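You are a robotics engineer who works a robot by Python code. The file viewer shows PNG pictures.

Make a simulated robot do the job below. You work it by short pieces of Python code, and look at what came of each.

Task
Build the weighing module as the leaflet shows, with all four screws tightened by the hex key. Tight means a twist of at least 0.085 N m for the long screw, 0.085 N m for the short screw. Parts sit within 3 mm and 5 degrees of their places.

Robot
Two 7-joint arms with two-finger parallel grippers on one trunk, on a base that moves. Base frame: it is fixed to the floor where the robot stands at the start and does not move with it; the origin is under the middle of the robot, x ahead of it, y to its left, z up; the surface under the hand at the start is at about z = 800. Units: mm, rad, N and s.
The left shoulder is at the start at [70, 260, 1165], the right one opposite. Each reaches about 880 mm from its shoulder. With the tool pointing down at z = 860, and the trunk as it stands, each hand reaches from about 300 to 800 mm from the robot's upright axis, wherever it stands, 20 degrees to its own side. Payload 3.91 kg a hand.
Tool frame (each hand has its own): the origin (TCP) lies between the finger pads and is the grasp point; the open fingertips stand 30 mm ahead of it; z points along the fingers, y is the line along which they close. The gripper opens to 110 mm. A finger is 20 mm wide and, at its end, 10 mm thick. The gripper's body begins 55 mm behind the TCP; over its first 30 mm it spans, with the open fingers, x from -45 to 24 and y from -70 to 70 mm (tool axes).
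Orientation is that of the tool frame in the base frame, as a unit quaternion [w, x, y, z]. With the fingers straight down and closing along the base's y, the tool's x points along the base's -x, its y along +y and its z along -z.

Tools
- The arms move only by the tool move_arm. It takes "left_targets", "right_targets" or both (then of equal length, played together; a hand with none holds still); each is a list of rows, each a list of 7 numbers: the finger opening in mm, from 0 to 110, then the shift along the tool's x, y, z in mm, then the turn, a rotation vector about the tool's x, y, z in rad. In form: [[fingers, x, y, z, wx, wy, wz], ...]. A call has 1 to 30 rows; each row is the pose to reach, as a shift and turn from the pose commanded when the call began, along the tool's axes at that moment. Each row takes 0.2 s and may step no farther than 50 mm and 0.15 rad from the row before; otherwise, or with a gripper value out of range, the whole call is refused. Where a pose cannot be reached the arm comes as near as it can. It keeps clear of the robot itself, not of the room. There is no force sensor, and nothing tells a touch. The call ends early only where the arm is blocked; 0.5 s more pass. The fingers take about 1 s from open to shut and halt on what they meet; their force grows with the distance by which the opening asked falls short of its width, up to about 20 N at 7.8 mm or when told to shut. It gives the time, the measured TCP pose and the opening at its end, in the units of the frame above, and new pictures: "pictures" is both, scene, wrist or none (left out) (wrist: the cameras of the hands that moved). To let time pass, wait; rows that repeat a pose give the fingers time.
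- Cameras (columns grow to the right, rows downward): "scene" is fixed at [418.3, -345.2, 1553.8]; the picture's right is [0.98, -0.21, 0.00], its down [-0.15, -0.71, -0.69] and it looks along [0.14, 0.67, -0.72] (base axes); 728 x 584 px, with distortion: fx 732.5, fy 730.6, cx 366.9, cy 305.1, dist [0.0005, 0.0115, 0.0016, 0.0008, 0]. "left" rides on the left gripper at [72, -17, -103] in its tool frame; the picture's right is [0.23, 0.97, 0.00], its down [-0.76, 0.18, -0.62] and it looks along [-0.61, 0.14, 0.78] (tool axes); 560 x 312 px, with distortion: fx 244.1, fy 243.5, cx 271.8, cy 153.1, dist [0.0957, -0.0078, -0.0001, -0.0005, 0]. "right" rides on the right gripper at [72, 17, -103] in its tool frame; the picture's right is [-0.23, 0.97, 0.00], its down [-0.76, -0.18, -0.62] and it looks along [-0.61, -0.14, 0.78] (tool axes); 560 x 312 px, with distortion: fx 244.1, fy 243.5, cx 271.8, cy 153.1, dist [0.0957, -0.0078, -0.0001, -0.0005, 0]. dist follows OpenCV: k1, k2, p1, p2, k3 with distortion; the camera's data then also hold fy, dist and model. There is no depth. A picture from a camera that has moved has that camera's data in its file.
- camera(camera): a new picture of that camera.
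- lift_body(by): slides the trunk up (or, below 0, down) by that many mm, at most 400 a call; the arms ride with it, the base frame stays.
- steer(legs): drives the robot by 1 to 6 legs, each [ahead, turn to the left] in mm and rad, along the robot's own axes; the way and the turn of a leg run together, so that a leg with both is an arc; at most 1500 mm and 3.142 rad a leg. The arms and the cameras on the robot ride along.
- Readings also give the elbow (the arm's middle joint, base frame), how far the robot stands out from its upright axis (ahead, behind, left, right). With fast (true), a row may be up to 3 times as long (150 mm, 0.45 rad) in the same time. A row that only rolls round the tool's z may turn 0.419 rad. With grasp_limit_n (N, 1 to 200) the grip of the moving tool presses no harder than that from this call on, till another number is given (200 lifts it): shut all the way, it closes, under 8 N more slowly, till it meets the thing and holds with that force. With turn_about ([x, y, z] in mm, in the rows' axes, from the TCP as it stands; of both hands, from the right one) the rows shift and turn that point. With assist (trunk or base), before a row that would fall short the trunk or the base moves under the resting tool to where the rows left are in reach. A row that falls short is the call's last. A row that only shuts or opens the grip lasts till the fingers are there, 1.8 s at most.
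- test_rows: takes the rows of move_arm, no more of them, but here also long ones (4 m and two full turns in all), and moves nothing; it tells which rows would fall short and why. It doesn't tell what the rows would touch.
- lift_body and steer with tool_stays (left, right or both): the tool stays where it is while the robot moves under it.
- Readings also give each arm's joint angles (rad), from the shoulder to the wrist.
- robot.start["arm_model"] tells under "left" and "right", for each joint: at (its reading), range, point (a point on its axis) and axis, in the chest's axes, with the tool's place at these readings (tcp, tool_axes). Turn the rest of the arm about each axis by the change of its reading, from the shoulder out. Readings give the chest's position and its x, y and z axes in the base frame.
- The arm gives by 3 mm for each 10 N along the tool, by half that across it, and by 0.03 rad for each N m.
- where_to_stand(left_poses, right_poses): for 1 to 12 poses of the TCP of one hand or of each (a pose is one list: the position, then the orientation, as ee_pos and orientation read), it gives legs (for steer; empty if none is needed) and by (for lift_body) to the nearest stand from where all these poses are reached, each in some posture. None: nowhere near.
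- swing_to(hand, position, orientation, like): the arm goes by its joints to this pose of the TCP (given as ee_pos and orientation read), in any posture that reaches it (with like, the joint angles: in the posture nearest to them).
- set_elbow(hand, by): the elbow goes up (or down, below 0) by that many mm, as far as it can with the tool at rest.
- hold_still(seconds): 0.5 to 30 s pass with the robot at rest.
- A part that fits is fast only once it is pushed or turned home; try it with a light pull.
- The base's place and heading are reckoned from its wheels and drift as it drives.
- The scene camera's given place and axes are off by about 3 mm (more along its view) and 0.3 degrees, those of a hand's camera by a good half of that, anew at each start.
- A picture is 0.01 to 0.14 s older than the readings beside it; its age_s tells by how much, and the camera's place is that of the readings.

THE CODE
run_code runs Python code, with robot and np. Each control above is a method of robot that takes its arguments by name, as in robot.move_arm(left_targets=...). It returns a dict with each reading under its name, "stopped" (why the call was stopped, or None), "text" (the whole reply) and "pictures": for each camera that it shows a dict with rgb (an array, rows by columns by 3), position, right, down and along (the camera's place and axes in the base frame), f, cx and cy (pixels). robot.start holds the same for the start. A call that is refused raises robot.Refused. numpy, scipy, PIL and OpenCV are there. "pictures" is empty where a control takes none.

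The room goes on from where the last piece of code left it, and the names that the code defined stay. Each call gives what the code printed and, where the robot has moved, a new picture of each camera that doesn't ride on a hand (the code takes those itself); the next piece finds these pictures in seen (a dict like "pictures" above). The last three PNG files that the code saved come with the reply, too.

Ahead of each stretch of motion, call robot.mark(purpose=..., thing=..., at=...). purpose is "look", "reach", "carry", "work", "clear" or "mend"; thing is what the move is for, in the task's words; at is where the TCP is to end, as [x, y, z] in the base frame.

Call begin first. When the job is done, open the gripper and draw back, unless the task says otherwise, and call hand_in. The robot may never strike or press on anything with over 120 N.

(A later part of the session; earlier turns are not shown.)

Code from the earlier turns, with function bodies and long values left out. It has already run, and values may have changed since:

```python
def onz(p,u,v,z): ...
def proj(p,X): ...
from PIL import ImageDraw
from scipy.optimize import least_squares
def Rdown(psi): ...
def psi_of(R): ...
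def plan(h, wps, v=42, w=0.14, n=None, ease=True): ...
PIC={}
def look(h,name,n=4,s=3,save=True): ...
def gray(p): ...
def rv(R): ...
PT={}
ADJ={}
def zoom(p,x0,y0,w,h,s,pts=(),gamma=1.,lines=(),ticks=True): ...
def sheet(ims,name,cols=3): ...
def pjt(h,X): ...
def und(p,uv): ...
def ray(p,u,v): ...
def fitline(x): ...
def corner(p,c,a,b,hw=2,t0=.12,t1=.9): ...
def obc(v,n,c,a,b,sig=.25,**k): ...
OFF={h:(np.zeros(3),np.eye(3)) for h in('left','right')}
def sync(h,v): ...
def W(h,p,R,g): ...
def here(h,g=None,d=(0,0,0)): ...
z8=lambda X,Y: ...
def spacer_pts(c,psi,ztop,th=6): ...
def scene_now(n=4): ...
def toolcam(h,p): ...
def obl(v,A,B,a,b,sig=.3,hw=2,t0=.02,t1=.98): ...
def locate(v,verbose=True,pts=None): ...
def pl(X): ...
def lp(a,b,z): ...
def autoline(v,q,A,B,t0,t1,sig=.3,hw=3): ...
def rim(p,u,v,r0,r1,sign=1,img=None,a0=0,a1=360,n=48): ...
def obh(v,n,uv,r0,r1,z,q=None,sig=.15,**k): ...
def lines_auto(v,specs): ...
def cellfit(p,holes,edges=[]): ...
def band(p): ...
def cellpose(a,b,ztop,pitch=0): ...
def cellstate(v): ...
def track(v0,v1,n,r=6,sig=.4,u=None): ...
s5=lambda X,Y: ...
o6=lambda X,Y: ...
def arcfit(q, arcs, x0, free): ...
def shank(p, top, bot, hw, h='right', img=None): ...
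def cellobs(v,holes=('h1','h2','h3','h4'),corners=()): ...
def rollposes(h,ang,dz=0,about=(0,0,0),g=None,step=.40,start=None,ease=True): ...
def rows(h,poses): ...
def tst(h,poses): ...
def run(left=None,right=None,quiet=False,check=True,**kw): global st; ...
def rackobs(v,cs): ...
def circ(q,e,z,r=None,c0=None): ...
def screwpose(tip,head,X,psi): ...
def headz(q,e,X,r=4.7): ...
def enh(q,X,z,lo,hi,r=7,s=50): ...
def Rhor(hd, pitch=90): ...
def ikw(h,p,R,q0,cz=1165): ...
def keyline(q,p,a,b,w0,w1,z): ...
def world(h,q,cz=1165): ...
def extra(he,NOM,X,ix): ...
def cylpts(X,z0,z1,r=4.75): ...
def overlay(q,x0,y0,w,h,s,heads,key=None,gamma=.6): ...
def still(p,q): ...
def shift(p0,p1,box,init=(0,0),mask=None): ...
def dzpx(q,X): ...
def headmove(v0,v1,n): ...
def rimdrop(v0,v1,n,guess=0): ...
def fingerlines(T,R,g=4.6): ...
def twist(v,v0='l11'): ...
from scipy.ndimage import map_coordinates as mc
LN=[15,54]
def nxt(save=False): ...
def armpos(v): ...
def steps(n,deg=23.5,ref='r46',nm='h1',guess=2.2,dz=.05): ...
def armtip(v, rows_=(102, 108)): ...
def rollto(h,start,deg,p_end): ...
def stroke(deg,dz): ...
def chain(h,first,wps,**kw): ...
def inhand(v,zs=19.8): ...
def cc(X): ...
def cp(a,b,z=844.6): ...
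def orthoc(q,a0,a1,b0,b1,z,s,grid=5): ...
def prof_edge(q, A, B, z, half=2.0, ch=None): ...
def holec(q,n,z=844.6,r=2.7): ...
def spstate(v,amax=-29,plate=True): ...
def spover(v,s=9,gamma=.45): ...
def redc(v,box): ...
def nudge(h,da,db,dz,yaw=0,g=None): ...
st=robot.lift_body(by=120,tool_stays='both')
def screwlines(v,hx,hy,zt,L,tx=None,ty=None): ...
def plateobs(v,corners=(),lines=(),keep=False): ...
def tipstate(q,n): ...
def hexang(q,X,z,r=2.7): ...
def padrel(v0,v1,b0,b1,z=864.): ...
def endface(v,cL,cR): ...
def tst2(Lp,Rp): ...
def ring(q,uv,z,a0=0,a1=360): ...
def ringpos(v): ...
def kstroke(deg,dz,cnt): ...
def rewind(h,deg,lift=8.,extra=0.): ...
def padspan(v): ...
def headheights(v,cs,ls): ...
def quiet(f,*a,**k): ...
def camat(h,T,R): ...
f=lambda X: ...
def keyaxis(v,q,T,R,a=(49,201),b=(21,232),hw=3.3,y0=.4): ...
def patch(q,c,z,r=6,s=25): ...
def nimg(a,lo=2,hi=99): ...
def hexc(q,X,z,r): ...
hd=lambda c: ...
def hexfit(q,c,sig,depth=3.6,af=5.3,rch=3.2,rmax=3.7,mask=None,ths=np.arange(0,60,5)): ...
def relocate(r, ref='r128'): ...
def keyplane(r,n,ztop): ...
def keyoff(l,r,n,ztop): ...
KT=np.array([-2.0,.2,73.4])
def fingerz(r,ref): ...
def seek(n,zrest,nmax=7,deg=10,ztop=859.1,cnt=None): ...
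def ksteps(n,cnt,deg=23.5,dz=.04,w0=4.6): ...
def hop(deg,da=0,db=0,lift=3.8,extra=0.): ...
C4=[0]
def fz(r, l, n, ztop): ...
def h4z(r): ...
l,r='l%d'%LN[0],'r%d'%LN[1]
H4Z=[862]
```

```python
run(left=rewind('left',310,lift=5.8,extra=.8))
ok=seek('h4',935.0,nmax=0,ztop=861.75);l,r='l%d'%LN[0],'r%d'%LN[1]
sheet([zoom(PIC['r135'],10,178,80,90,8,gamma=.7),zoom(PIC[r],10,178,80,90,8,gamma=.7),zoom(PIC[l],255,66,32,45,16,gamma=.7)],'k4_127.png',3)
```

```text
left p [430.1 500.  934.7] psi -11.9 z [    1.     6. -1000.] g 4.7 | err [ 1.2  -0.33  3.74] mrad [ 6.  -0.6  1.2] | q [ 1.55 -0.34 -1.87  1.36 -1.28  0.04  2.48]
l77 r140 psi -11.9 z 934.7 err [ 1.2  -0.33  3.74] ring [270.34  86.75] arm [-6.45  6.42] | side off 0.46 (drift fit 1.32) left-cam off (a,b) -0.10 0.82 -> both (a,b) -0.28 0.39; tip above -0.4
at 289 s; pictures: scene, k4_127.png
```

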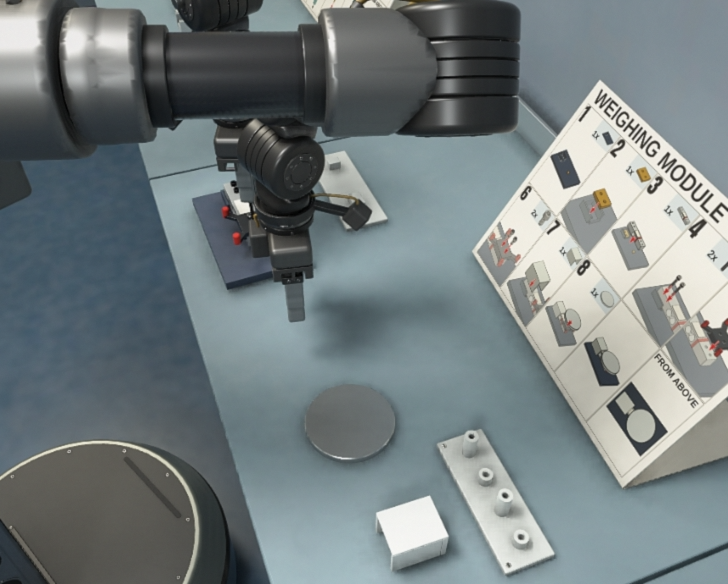

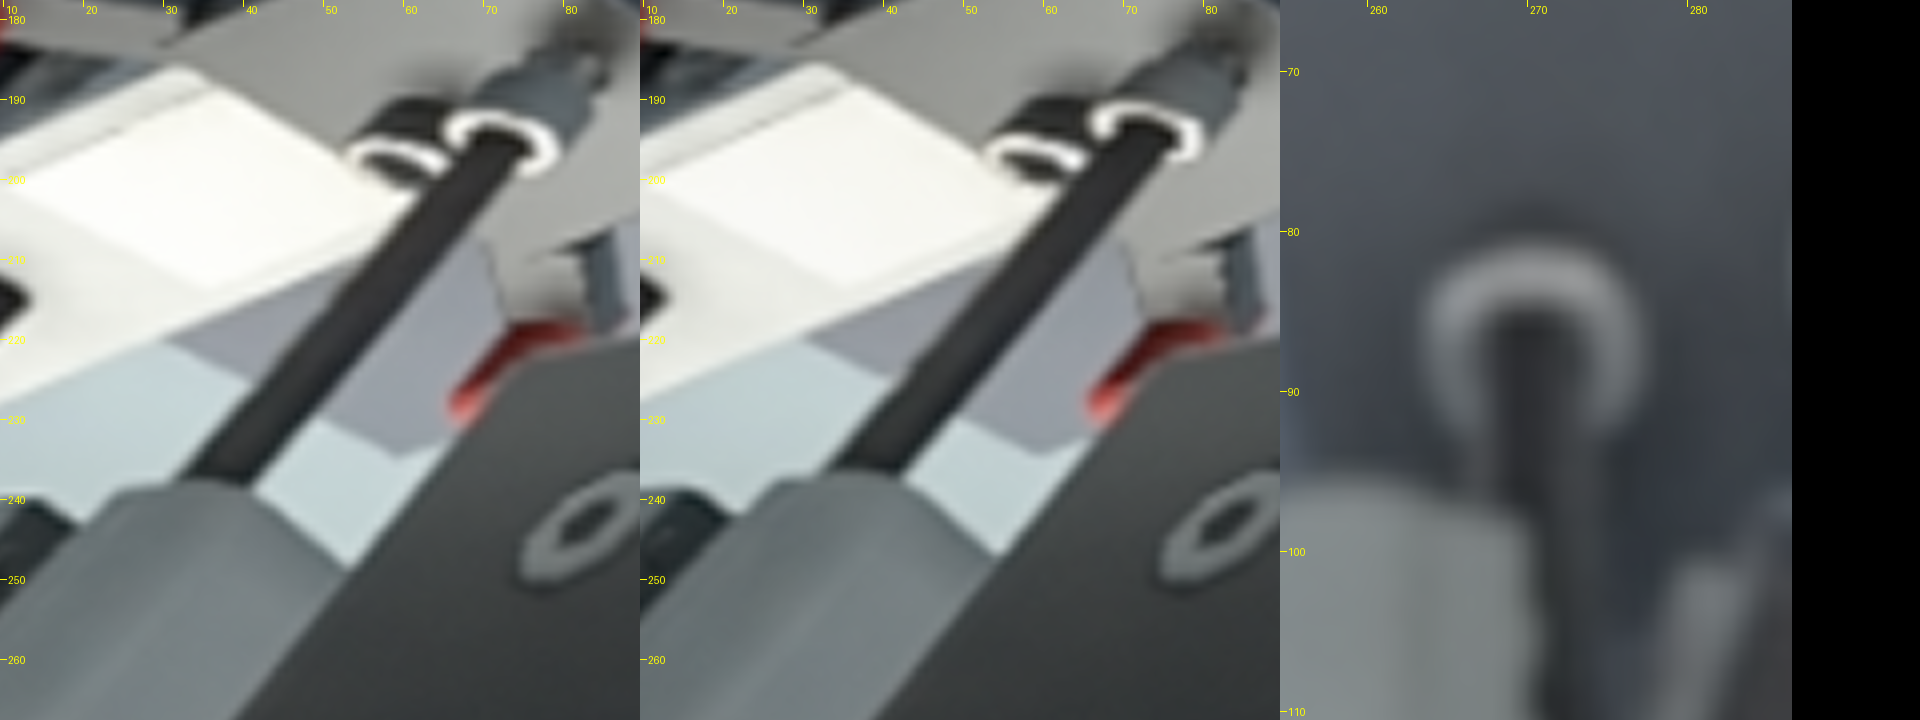

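```python
kstroke(308,.6,C4)
ok=seek('h4',934.0,nmax=0,ztop=861.);l,r='l%d'%LN[0],'r%d'%LN[1];H4Z=[861.1];print('head',h4z(r))
rp=ringpos(l)
if not ok and np.linalg.norm(rp-[270.4,86.75])<.7:
    run(left=rewind('left',318,lift=6.,extra=.3))
    ok=seek('h4',934.0,nmax=0,ztop=861.);l,r='l%d'%LN[0],'r%d'%LN[1];print('head',h4z(r))
sheet([zoom(PIC['r135'],10,178,80,90,8,gamma=.7),zoom(PIC[r],10,178,80,90,8,gamma=.7),zoom(PIC[l],255,66,32,45,16,gamma=.7)],'k4_128.png',3)
```

```text
left p [429.5 498.3 934.9] psi 40.0 z [    6.     2. -1000.] g 4.7 | err [ 0.   -0.37  4.54] mrad [ 2.1 -5.6 -0.2] | q [ 1.71 -0.41 -2.12  1.42 -0.98  0.21 -2.75]
l78 r141 psi 40.0 z 934.9 err [ 0.   -0.37  4.54] ring [270.53  86.87] arm [-6.52  6.68] | side off 0.58 (drift fit 0.94) left-cam off (a,b) -0.26 0.15 -> both (a,b) -0.43 0.46; tip above 0.5
head 861.0014129849241
left p [429.  499.2 934.4] psi -2.1 z [   -2.     0. -1000.] g 4.7 | err [ 0.11 -0.78  4.34] mrad [ 0.   2.  -1.1] | q [ 1.57 -0.35 -1.9   1.37 -1.25  0.06  2.67]
l79 r142 psi -2.1 z 934.4 err [ 0.11 -0.78  4.34] ring [270.49  86.87] arm [-6.14  6.69] | side off 0.50 (drift fit 1.51) left-cam off (a,b) -0.13 0.50 -> both (a,b) -0.13 0.48; tip above -0.0
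head 860.9492298083803
at 296 s; pictures: scene, k4_128.png
```

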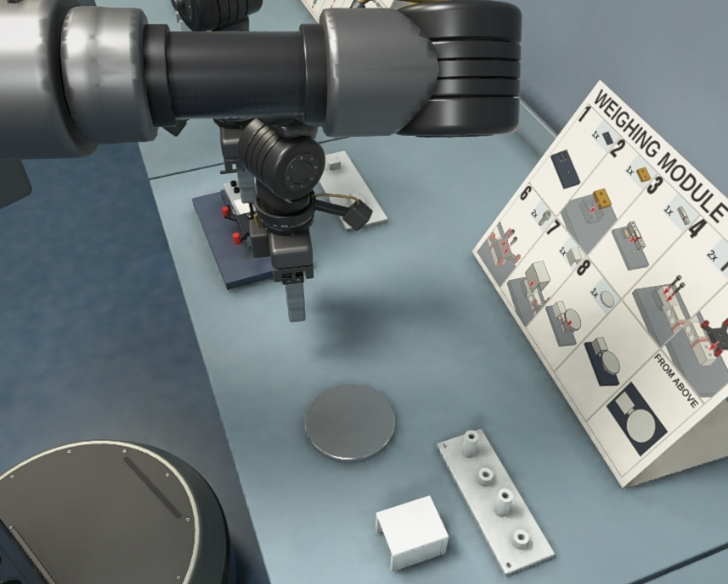

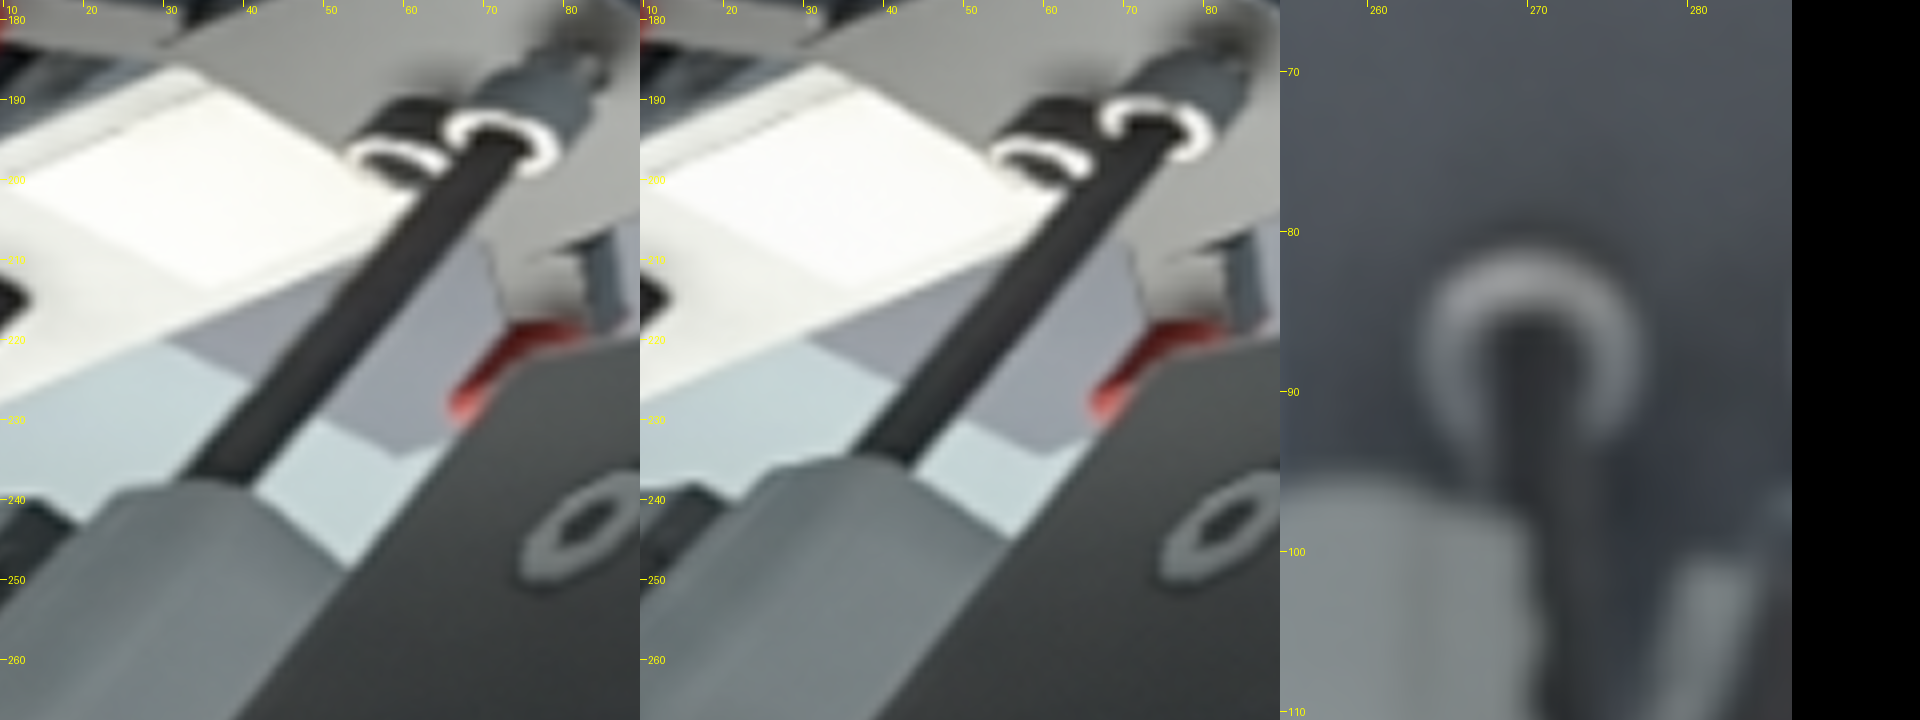

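```python
kstroke(318,.4,C4)
ok=seek('h4',933.3,nmax=0,ztop=860.2);l,r='l%d'%LN[0],'r%d'%LN[1];H4Z=[860.3];print('head',h4z(r))
rp=ringpos(l)
if np.linalg.norm(rp-[270.4,86.8])<.7:
    run(left=rewind('left',320,lift=6.2,extra=.1))
    ok=seek('h4',933.3,nmax=0,ztop=860.2);l,r='l%d'%LN[0],'r%d'%LN[1];print('head',h4z(r))
sheet([zoom(PIC['r142'],10,178,80,90,8,gamma=.7),zoom(PIC[r],10,178,80,90,8,gamma=.7),zoom(PIC[l],255,66,32,45,16,gamma=.7)],'k4_129.png',3)
```

```text
left p [429.3 498.  931. ] psi 39.8 z [   -2.    -1. -1000.] g 4.7 | err [-0.2  -0.67  1.34] mrad [-0.7  1.9 -4. ] | q [ 1.69 -0.41 -2.11  1.41 -1.01  0.2  -2.77]
l80 r143 psi 39.8 z 931.0 err [-0.2  -0.67  1.34] ring [270.56  87.79] arm [-6.15  6.88] | side off 0.49 (drift fit 1.70) left-cam off (a,b) -0.66 0.63 -> both (a,b) -0.50 0.35; tip above -2.6
IN
head 860.1852296226446
at 300 s; pictures: scene, k4_129.png
```

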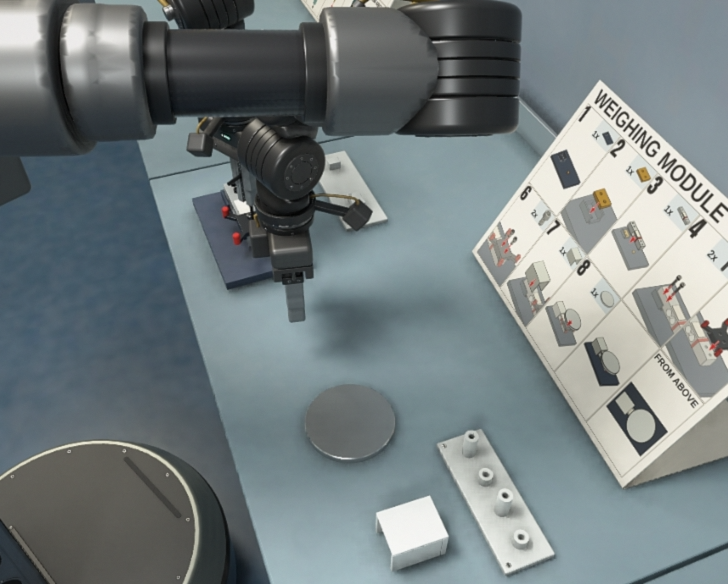

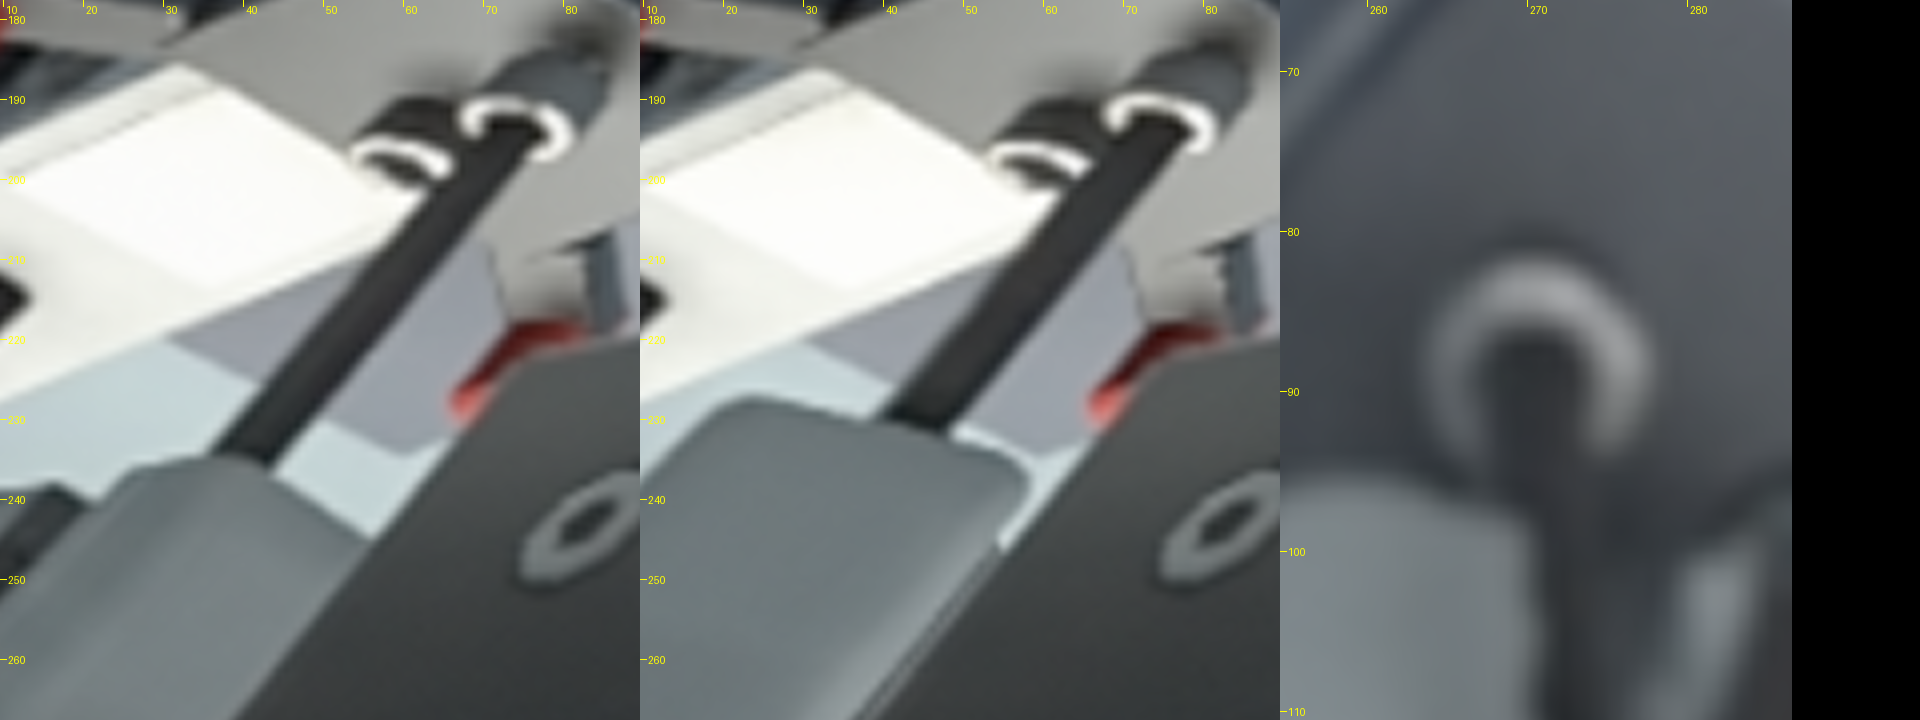

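```python
run(left=rewind('left',303,lift=6.2,extra=1.7))
ok=seek('h4',933.3,nmax=0,ztop=860.2);l,r='l%d'%LN[0],'r%d'%LN[1]
if ok and ringpos(l)[1]>87.4:
    kstroke(303,.7,C4)
    ok=seek('h4',932.5,nmax=0,ztop=859.4);l,r='l%d'%LN[0],'r%d'%LN[1];H4Z=[859.5];print('head',h4z(r),C4)
sheet([zoom(PIC['r143'],10,178,80,90,8,gamma=.7),zoom(PIC[r],10,178,80,90,8,gamma=.7),zoom(PIC[l],250,70,56,100,7,gamma=.6)],'k4_130.png',3)
```

```text
left p [429.6 499.5 930. ] psi -17.1 z [    0.     0. -1000.] g 4.7 | err [ 0.67 -1.    2.04] mrad [ 0.   0.  -2.4] | q [ 1.56 -0.35 -1.91  1.37 -1.24  0.06  2.4 ]
l81 r144 psi -17.1 z 930.0 err [ 0.67 -1.    2.04] ring [270.72  87.6 ] arm [-6.13  6.9 ] | side off 0.40 (drift fit 1.73) left-cam off (a,b) 0.44 1.43 -> both (a,b) -0.13 0.38; tip above -3.6
IN
left p [430.3 497.8 929.6] psi 39.5 z [   -3.     1. -1000.] g 4.7 | err [ 0.8  -0.87  2.34] mrad [ 1.2  2.6 -8.5] | q [ 1.71 -0.41 -2.12  1.42 -0.99  0.22 -2.76]
l82 r145 psi 39.5 z 929.6 err [ 0.8  -0.87  2.34] ring [270.85  87.86] arm [-6.12  6.83] | side off 0.43 (drift fit 1.75) left-cam off (a,b) -0.63 0.93 -> both (a,b) -0.32 0.35; tip above -3.2
IN
head 859.3952369395204 [1217]
at 307 s; pictures: scene, k4_130.png
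```

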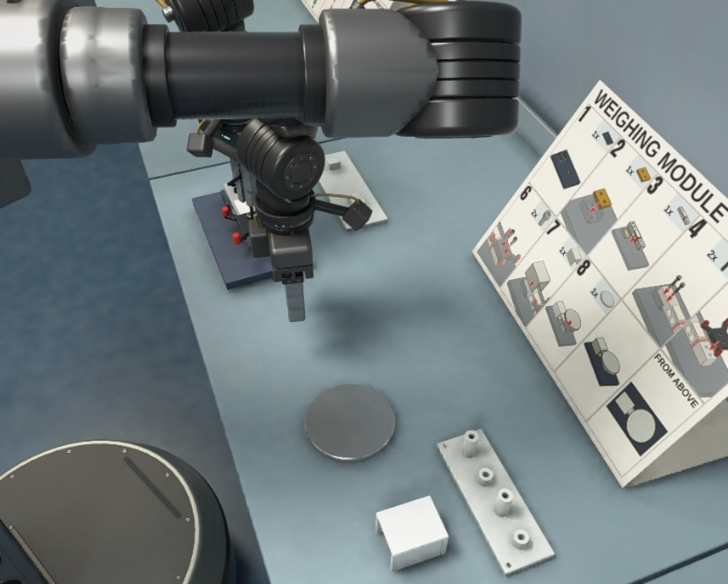

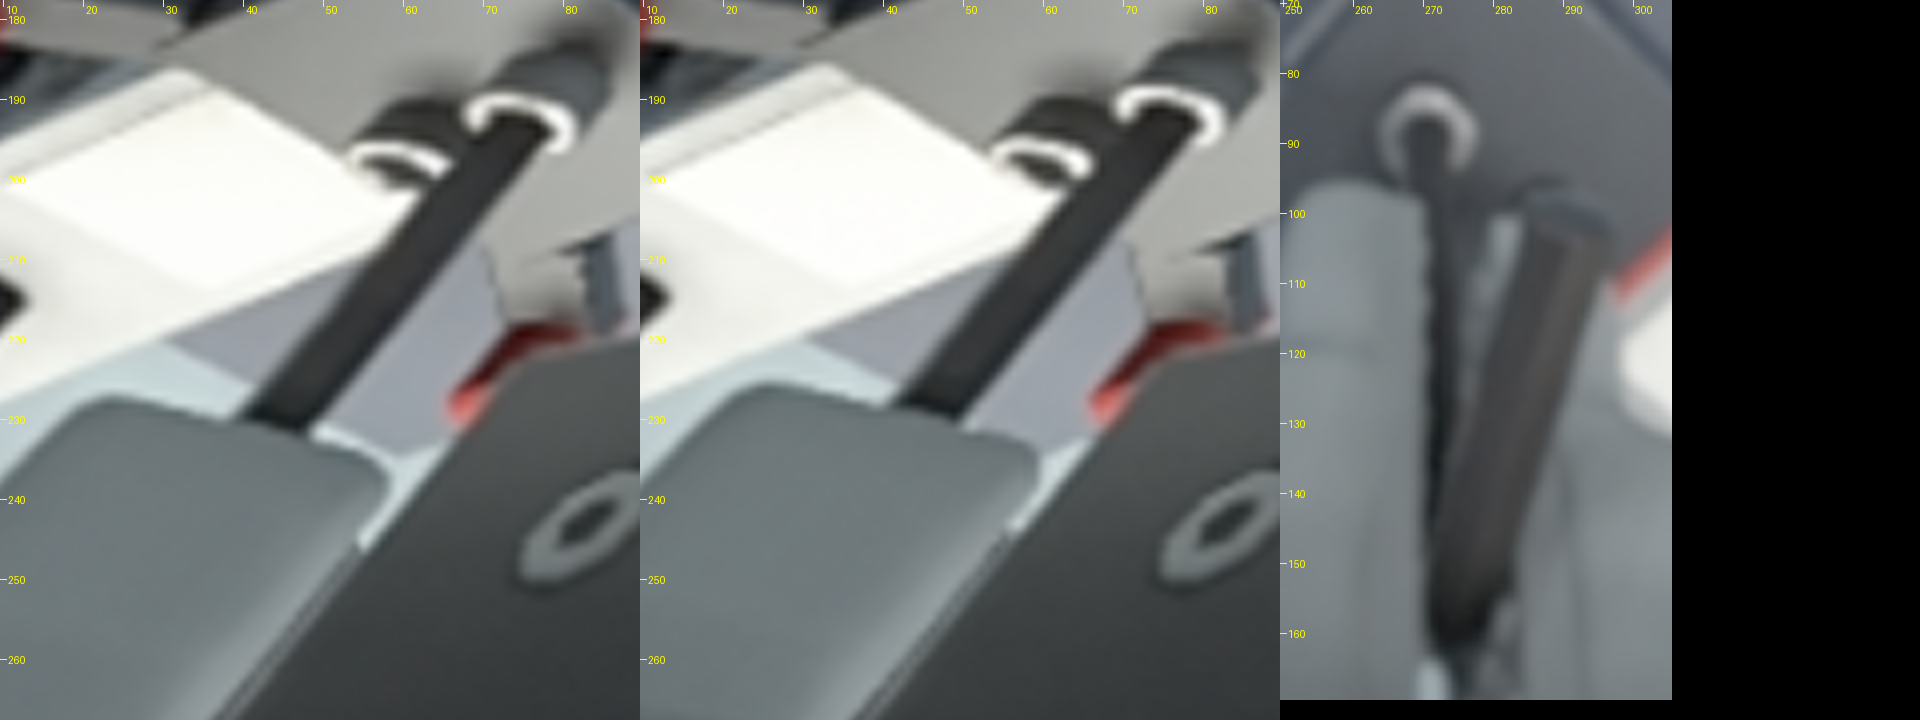

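```python
run(left=rewind('left',303,lift=7.5,extra=.2))
ok=seek('h4',932.6,nmax=0,ztop=859.4);l,r='l%d'%LN[0],'r%d'%LN[1]
if ok and ringpos(l)[1]>87.4:
    kstroke(95,.2,C4);l,r=nxt();print(l,armpos(l),C4)
    if st['left_gripper_width']<5.05 and armpos(l)[1]>5.6: l,r=ksteps(8,C4,w0=4.7)
H4Z=[859.];print(h4z(r))
sheet([zoom(PIC[v],250,70,56,100,7,gamma=.6) for v in ('l82',l)]+[zoom(PIC[r],25,178,65,90,6,gamma=.7)],'k4_131.png',3)
```

```text
left p [428.7 499.6 929.2] psi -17.2 z [    2.     2. -1000.] g 4.7 | err [-0.23 -0.9   2.14] mrad [ 1.7 -2.3 -4.3] | q [ 1.53 -0.34 -1.87  1.35 -1.28  0.03  2.38]
l83 r146 psi -17.2 z 929.2 err [-0.23 -0.9   2.14] ring [270.69  87.61] arm [-6.24  6.83] | side off 0.39 (drift fit 1.77) left-cam off (a,b) 0.42 1.42 -> both (a,b) -0.16 0.36; tip above -3.6
IN
left p [431.3 500.1 929. ] psi -112.2 z [    2.     4. -1000.] g 4.7 | err [-0.16 -1.94  2.14] mrad [ 3.9 -2.2 -3.1] | q [ 1.65 -0.39 -2.06  1.39 -1.07  0.15  0.81]
l84 [-5.72  6.82] [1312]
l85 r148 [1335.5] psi -135.3 T [432.8 500.7 928.6] e [ 2.6 -1.1  2.9] w 4.7 arm [-6.05  6.91] j7 0.407
l86 r149 [1359.0] psi -158.9 T [432.8 500.  931.1] e [-2.3  1.6  1.6] w 4.7 arm [-5.66  6.84] j7 -0.03
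l87 r150 [1382.5] psi 177.6 T [433.8 499.6 929.5] e [ 1.9 -4.   1.6] w 5.0 arm [-8.09  3.48] j7 -0.435
LOAD
858.8925860118203
at 315 s; pictures: scene, k4_131.png
```

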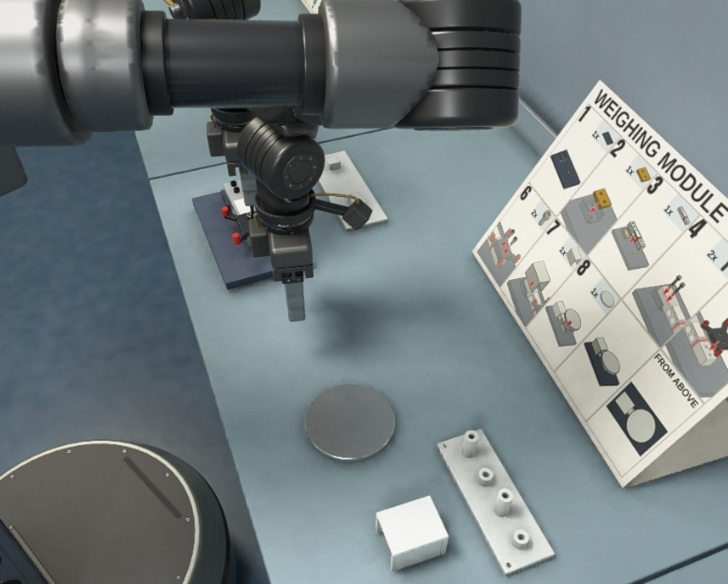

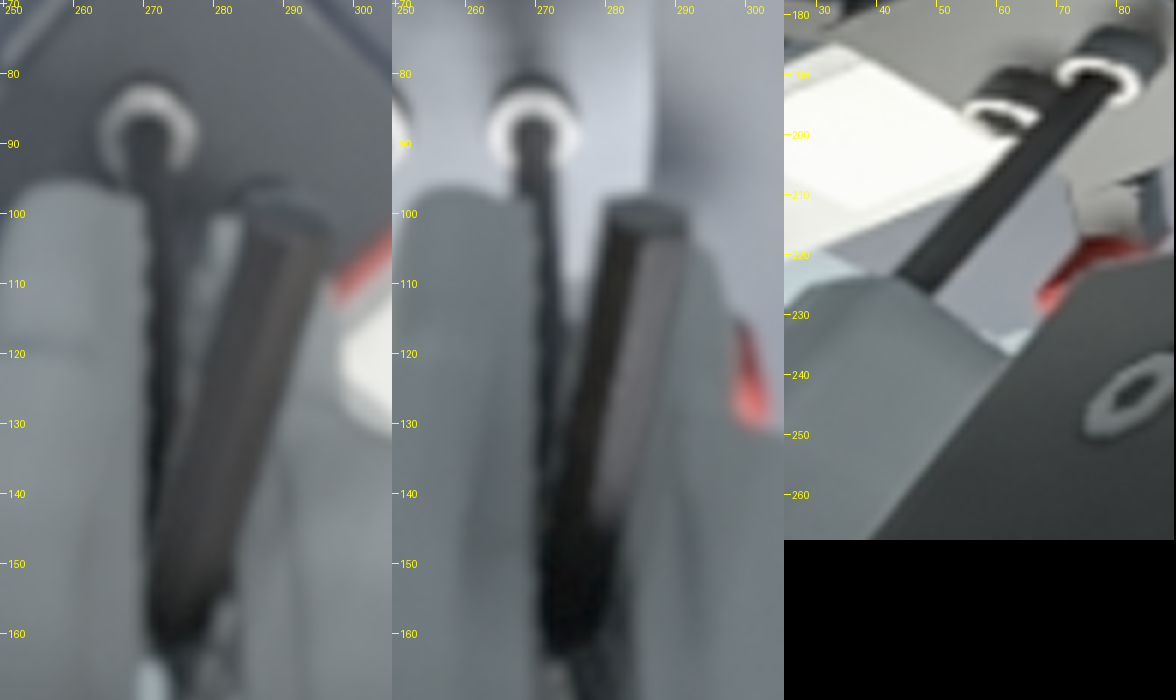

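```python
run(left=rollposes('left',np.radians(10),about=(KT[0],KT[1],0),step=.15,ease=False))
l,r=nxt();print(l,r)
sheet([zoom(PIC[v],250,70,56,100,7,gamma=.6) for v in ('l87',l,'l70')]+[zoom(PIC[r],25,178,65,90,6,gamma=.7)],'k4_132.png',4)
```

```text
left p [433.  498.8 928.6] psi 167.9 z [    6.    -3. -1000.] g 5.8 | err [ 0.1  -1.07  1.86] mrad [-2.6 -5.7  7.7] | q [ 1.59 -0.38 -2.02  1.35 -1.12  0.12 -0.62]
l88 r151
at 315 s; pictures: scene, k4_132.png
```

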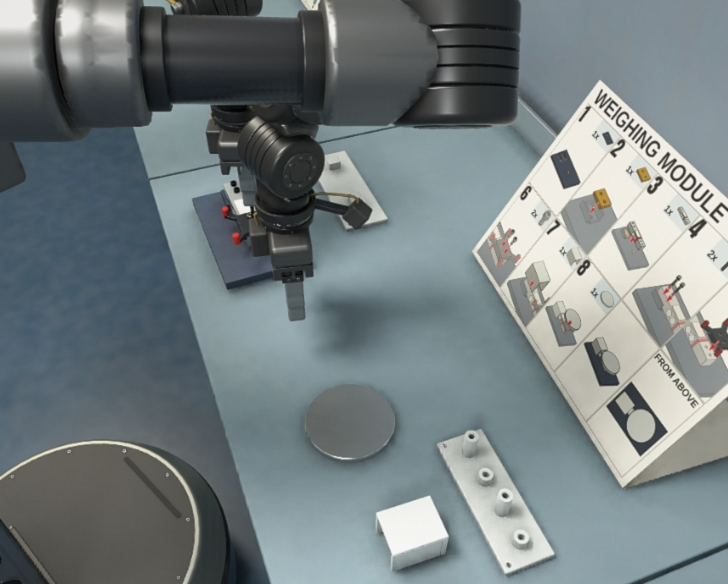

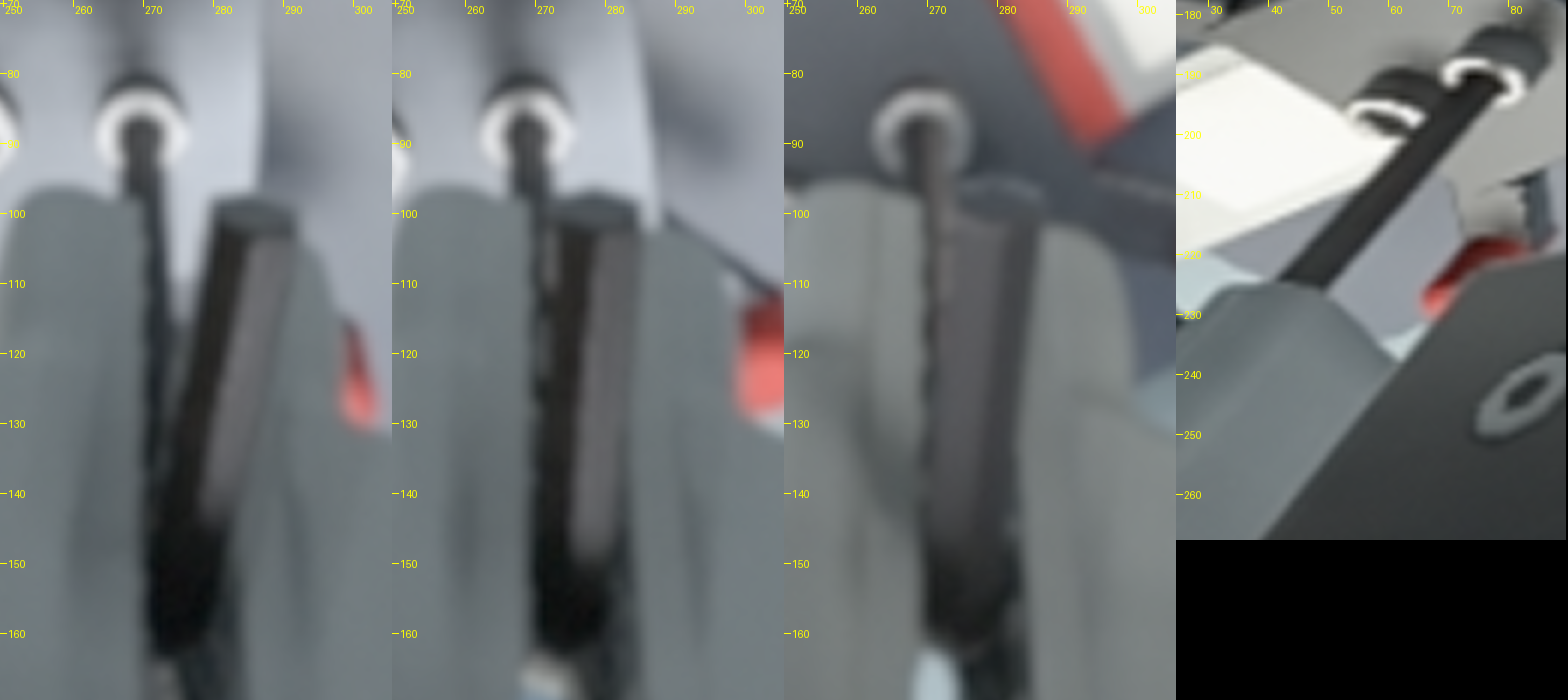

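```python
sheet([zoom(PIC['r95'],75,100,140,105,7,gamma=1.3),zoom(PIC['r103'],365,62,160,115,6,gamma=1.3)],'cov133.png',2)
s=PIC['s1'];sheet([zoom(s,365,485,95,95,9,gamma=1.3),zoom(s,295,375,110,95,9,gamma=1.)],'cov134.png',2)
```

```text
at 315 s; pictures: cov133.png, cov134.png
```

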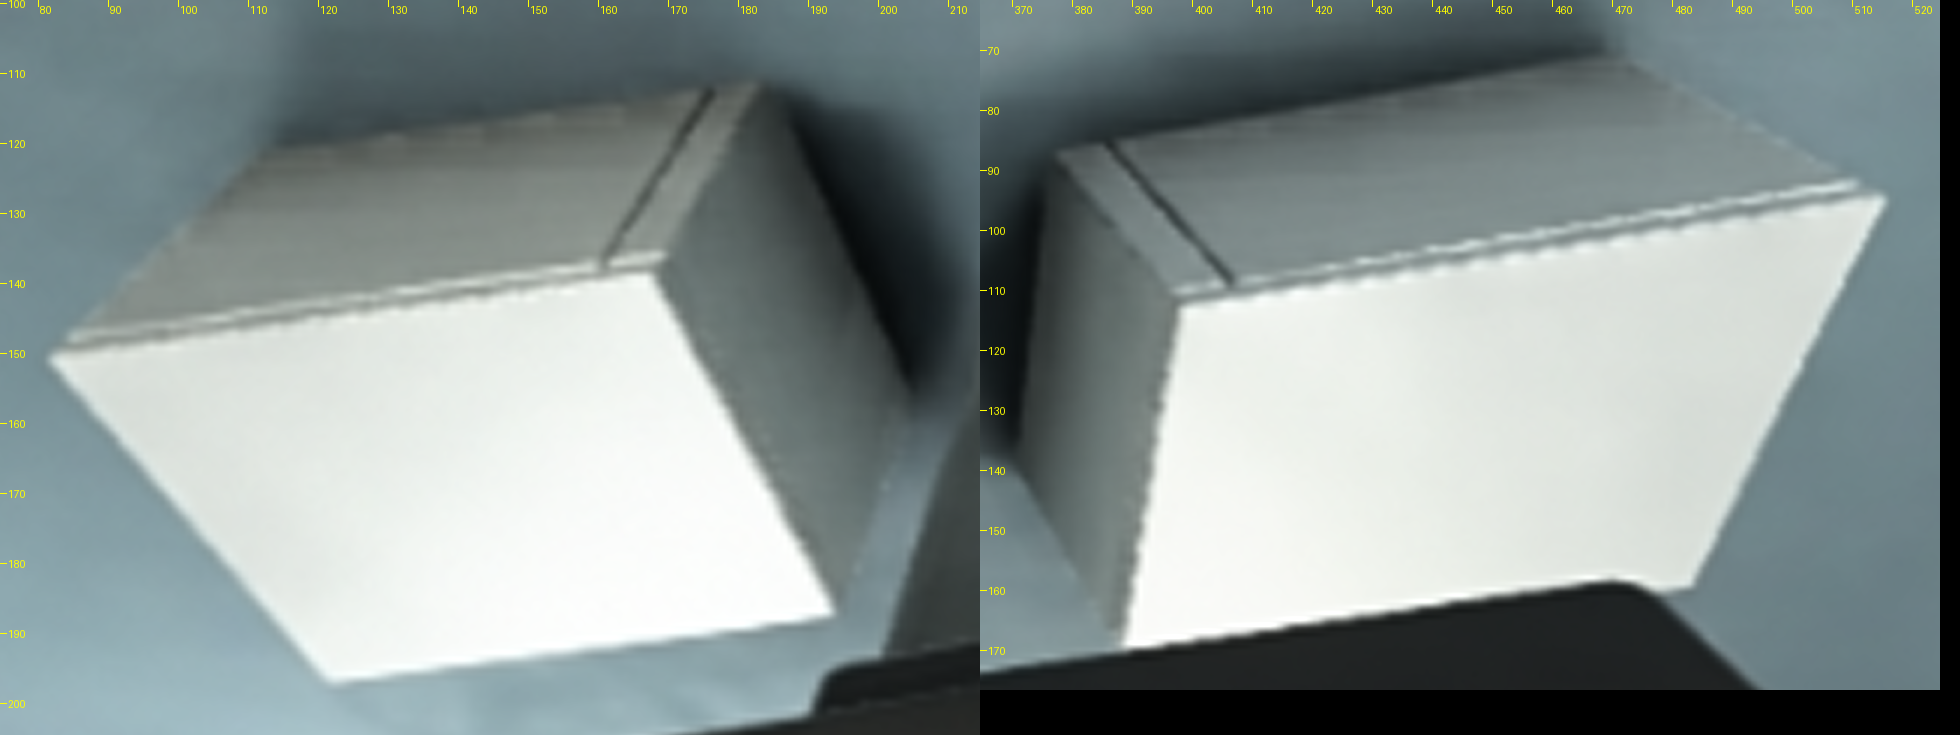

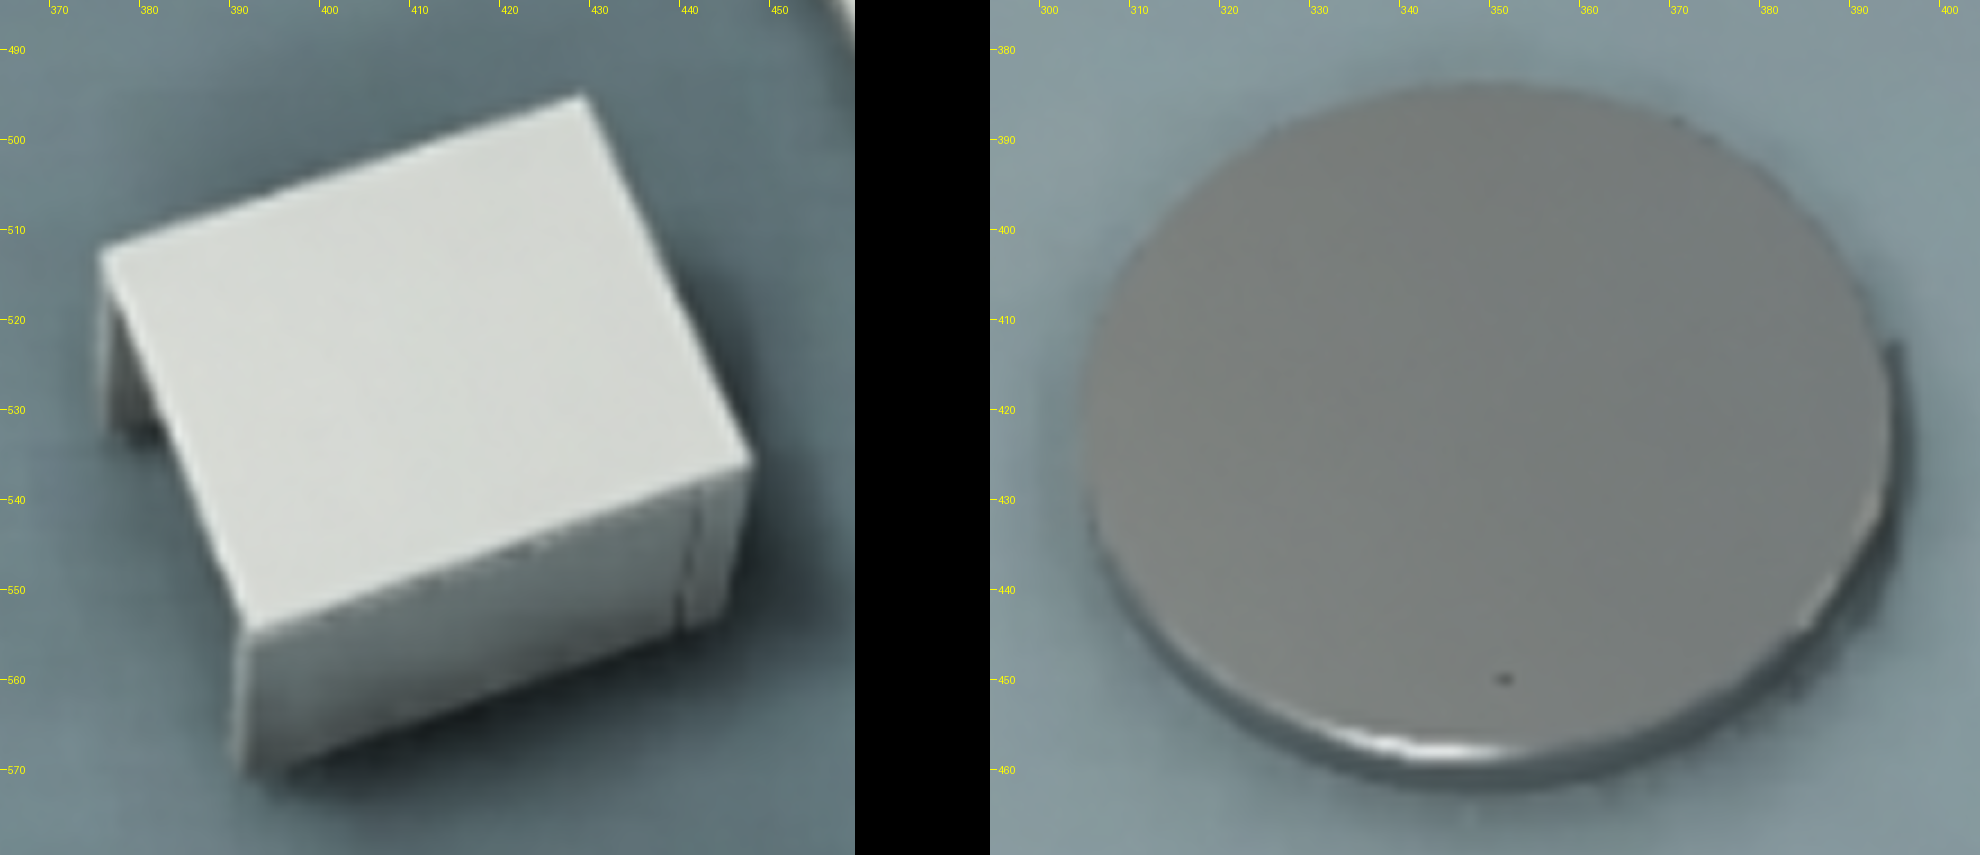

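```python
CV={'cvA':{'r95':(81.3,150.3),'r103':(483,159.5),'s1':(375.5,512.3)},'cvB':{'r95':(167.5,138.5),'s1':(429.5,494.8)},
    'cvC':{'r95':(193.8,187.3),'r103':(398,112.5),'s1':(448.2,535.8)},'cvD':{'r95':(121.5,197.3),'r103':(515.7,94.5),'s1':(392,554.8)}}
for n,o in CV.items():
    f=lambda X:np.concatenate([(proj(ADJ[v],X)[0]-u)*(1 if v!='s1' else .7) for v,u in o.items()])
    r_=least_squares(f,[545,0,840.]);PT[n]=r_.x;print(n,r_.x,np.round(r_.fun,2))
P_=np.array([PT[n] for n in('cvA','cvB','cvC','cvD')]);print(P_.mean(0),[round(np.linalg.norm(P_[i]-P_[(i+1)%4]),1) for i in range(4)],np.degrees(np.arctan2(*((P_[0]+P_[3]-P_[1]-P_[2]))[1::-1])))
print(onz(ADJ['r95'],183,111.3,799.8),onz(ADJ['r95'],176,112.3,799.8),onz(ADJ['r103'],377,87,799.8),onz(ADJ['r103'],385.5,85,799.8),onz(ADJ['r103'],469,70,799.8))
print(pl(PT['pwA']),pl(PT['pwB']),pl(PT['pwC']),pl(PT['plA']),pl(PT['plB']))
```

```text
cvA [512.69  22.18 838.59] [ 0.1  -0.14  0.18 -0.02  0.17 -0.16]
cvB [573.1   30.48 838.99] [ 0.1   0.04 -0.25 -0.09]
cvC [579.75 -18.42 838.54] [ 0.64 -0.12  0.35  0.12 -0.35 -0.02]
cvD [519.38 -26.61 838.68] [ 0.29 -0.38  0.3   0.    0.27 -0.33]
[546.23   1.91 838.7 ] [61.0, 49.4, 60.9, 49.2] -172.22245240204523
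[572.35  30.04 799.8 ] [566.53  29.27 799.8 ] [579.96 -18.51 799.8 ] [574.19 -19.72 799.8 ] [521.01 -27.07 799.8 ]
[-22.82 -19.59 830.76] [-23.    20.05 830.72] [ 17.79  19.89 830.75] [-37.56 -65.11 816.8 ] [-38.02  64.99 816.83]
at 315 s; pictures: none, as the robot has not moved
```

```python
CVC=P_.mean(0);CVH=187.8
ps=rollposes('left',-np.radians(11),step=.1,about=(KT[0],KT[1],0),ease=False)
s0=ps[-1];ps+=[(s0[0]+[0,0,9],s0[1],0.)];psi0=psi_of(s0[1])
Lp=chain('left',ps,[(s0[0]+[0,2,42],Rdown(psi0+12),0.),(np.array([415,620,1030.]),Rdown(psi0+52),0.),(np.array([380,810,1070.]),Rdown(psi0+108),0.)],n=15)
OFF['right']=(np.array([1.,.8,-.3]),np.eye(3))
Rp=[here('right')]*2+plan('right',[W('right',[530,60,905],186,68),W('right',[CVC[0],CVC[1],890],CVH,68)],n=16)
for h,P2 in(('left',Lp),('right',Rp)):
    A=[here(h)]+P2;print(h,len(P2),max(np.linalg.norm(b[0]-a[0]) for a,b in zip(A[:-1],A[1:])),max(np.linalg.norm(rv(a[1].T@b[1])) for a,b in zip(A[:-1],A[1:])))
robot.mark(purpose='reach',thing='cover',at=[float(CVC[0]),float(CVC[1]),890.])
run(left=Lp,right=Rp)
l,r=nxt();look('right',r);print(l,r,armpos(l))
```

```text
left 18 31.52573055304034 0.13463968515371383
right 18 22.667912753071572 0.011442929639868317
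left p [ 379.2  808.1 1070.3] psi -73.6 z [    4.     5. -1000.] g 4.8 | err [-0.8 -1.9  0.3] mrad [ 4.8 -3.6 -1.4] | q [ 1.9   0.32 -2.02  1.65 -1.21  0.28  0.99]
right p [546.3   3.2 889.6] psi -172.2 z [   -2.     2. -1000.] g 67.3 | err [ 1.07  2.09 -0.7 ] mrad [ 1.9  2.1 -0.1] | q [ 1.53  1.7  -2.12  1.94 -1.01 -0.19 -0.94]
l89 r152 [-6.11  6.61]
at 320 s; pictures: scene, r152.png
```

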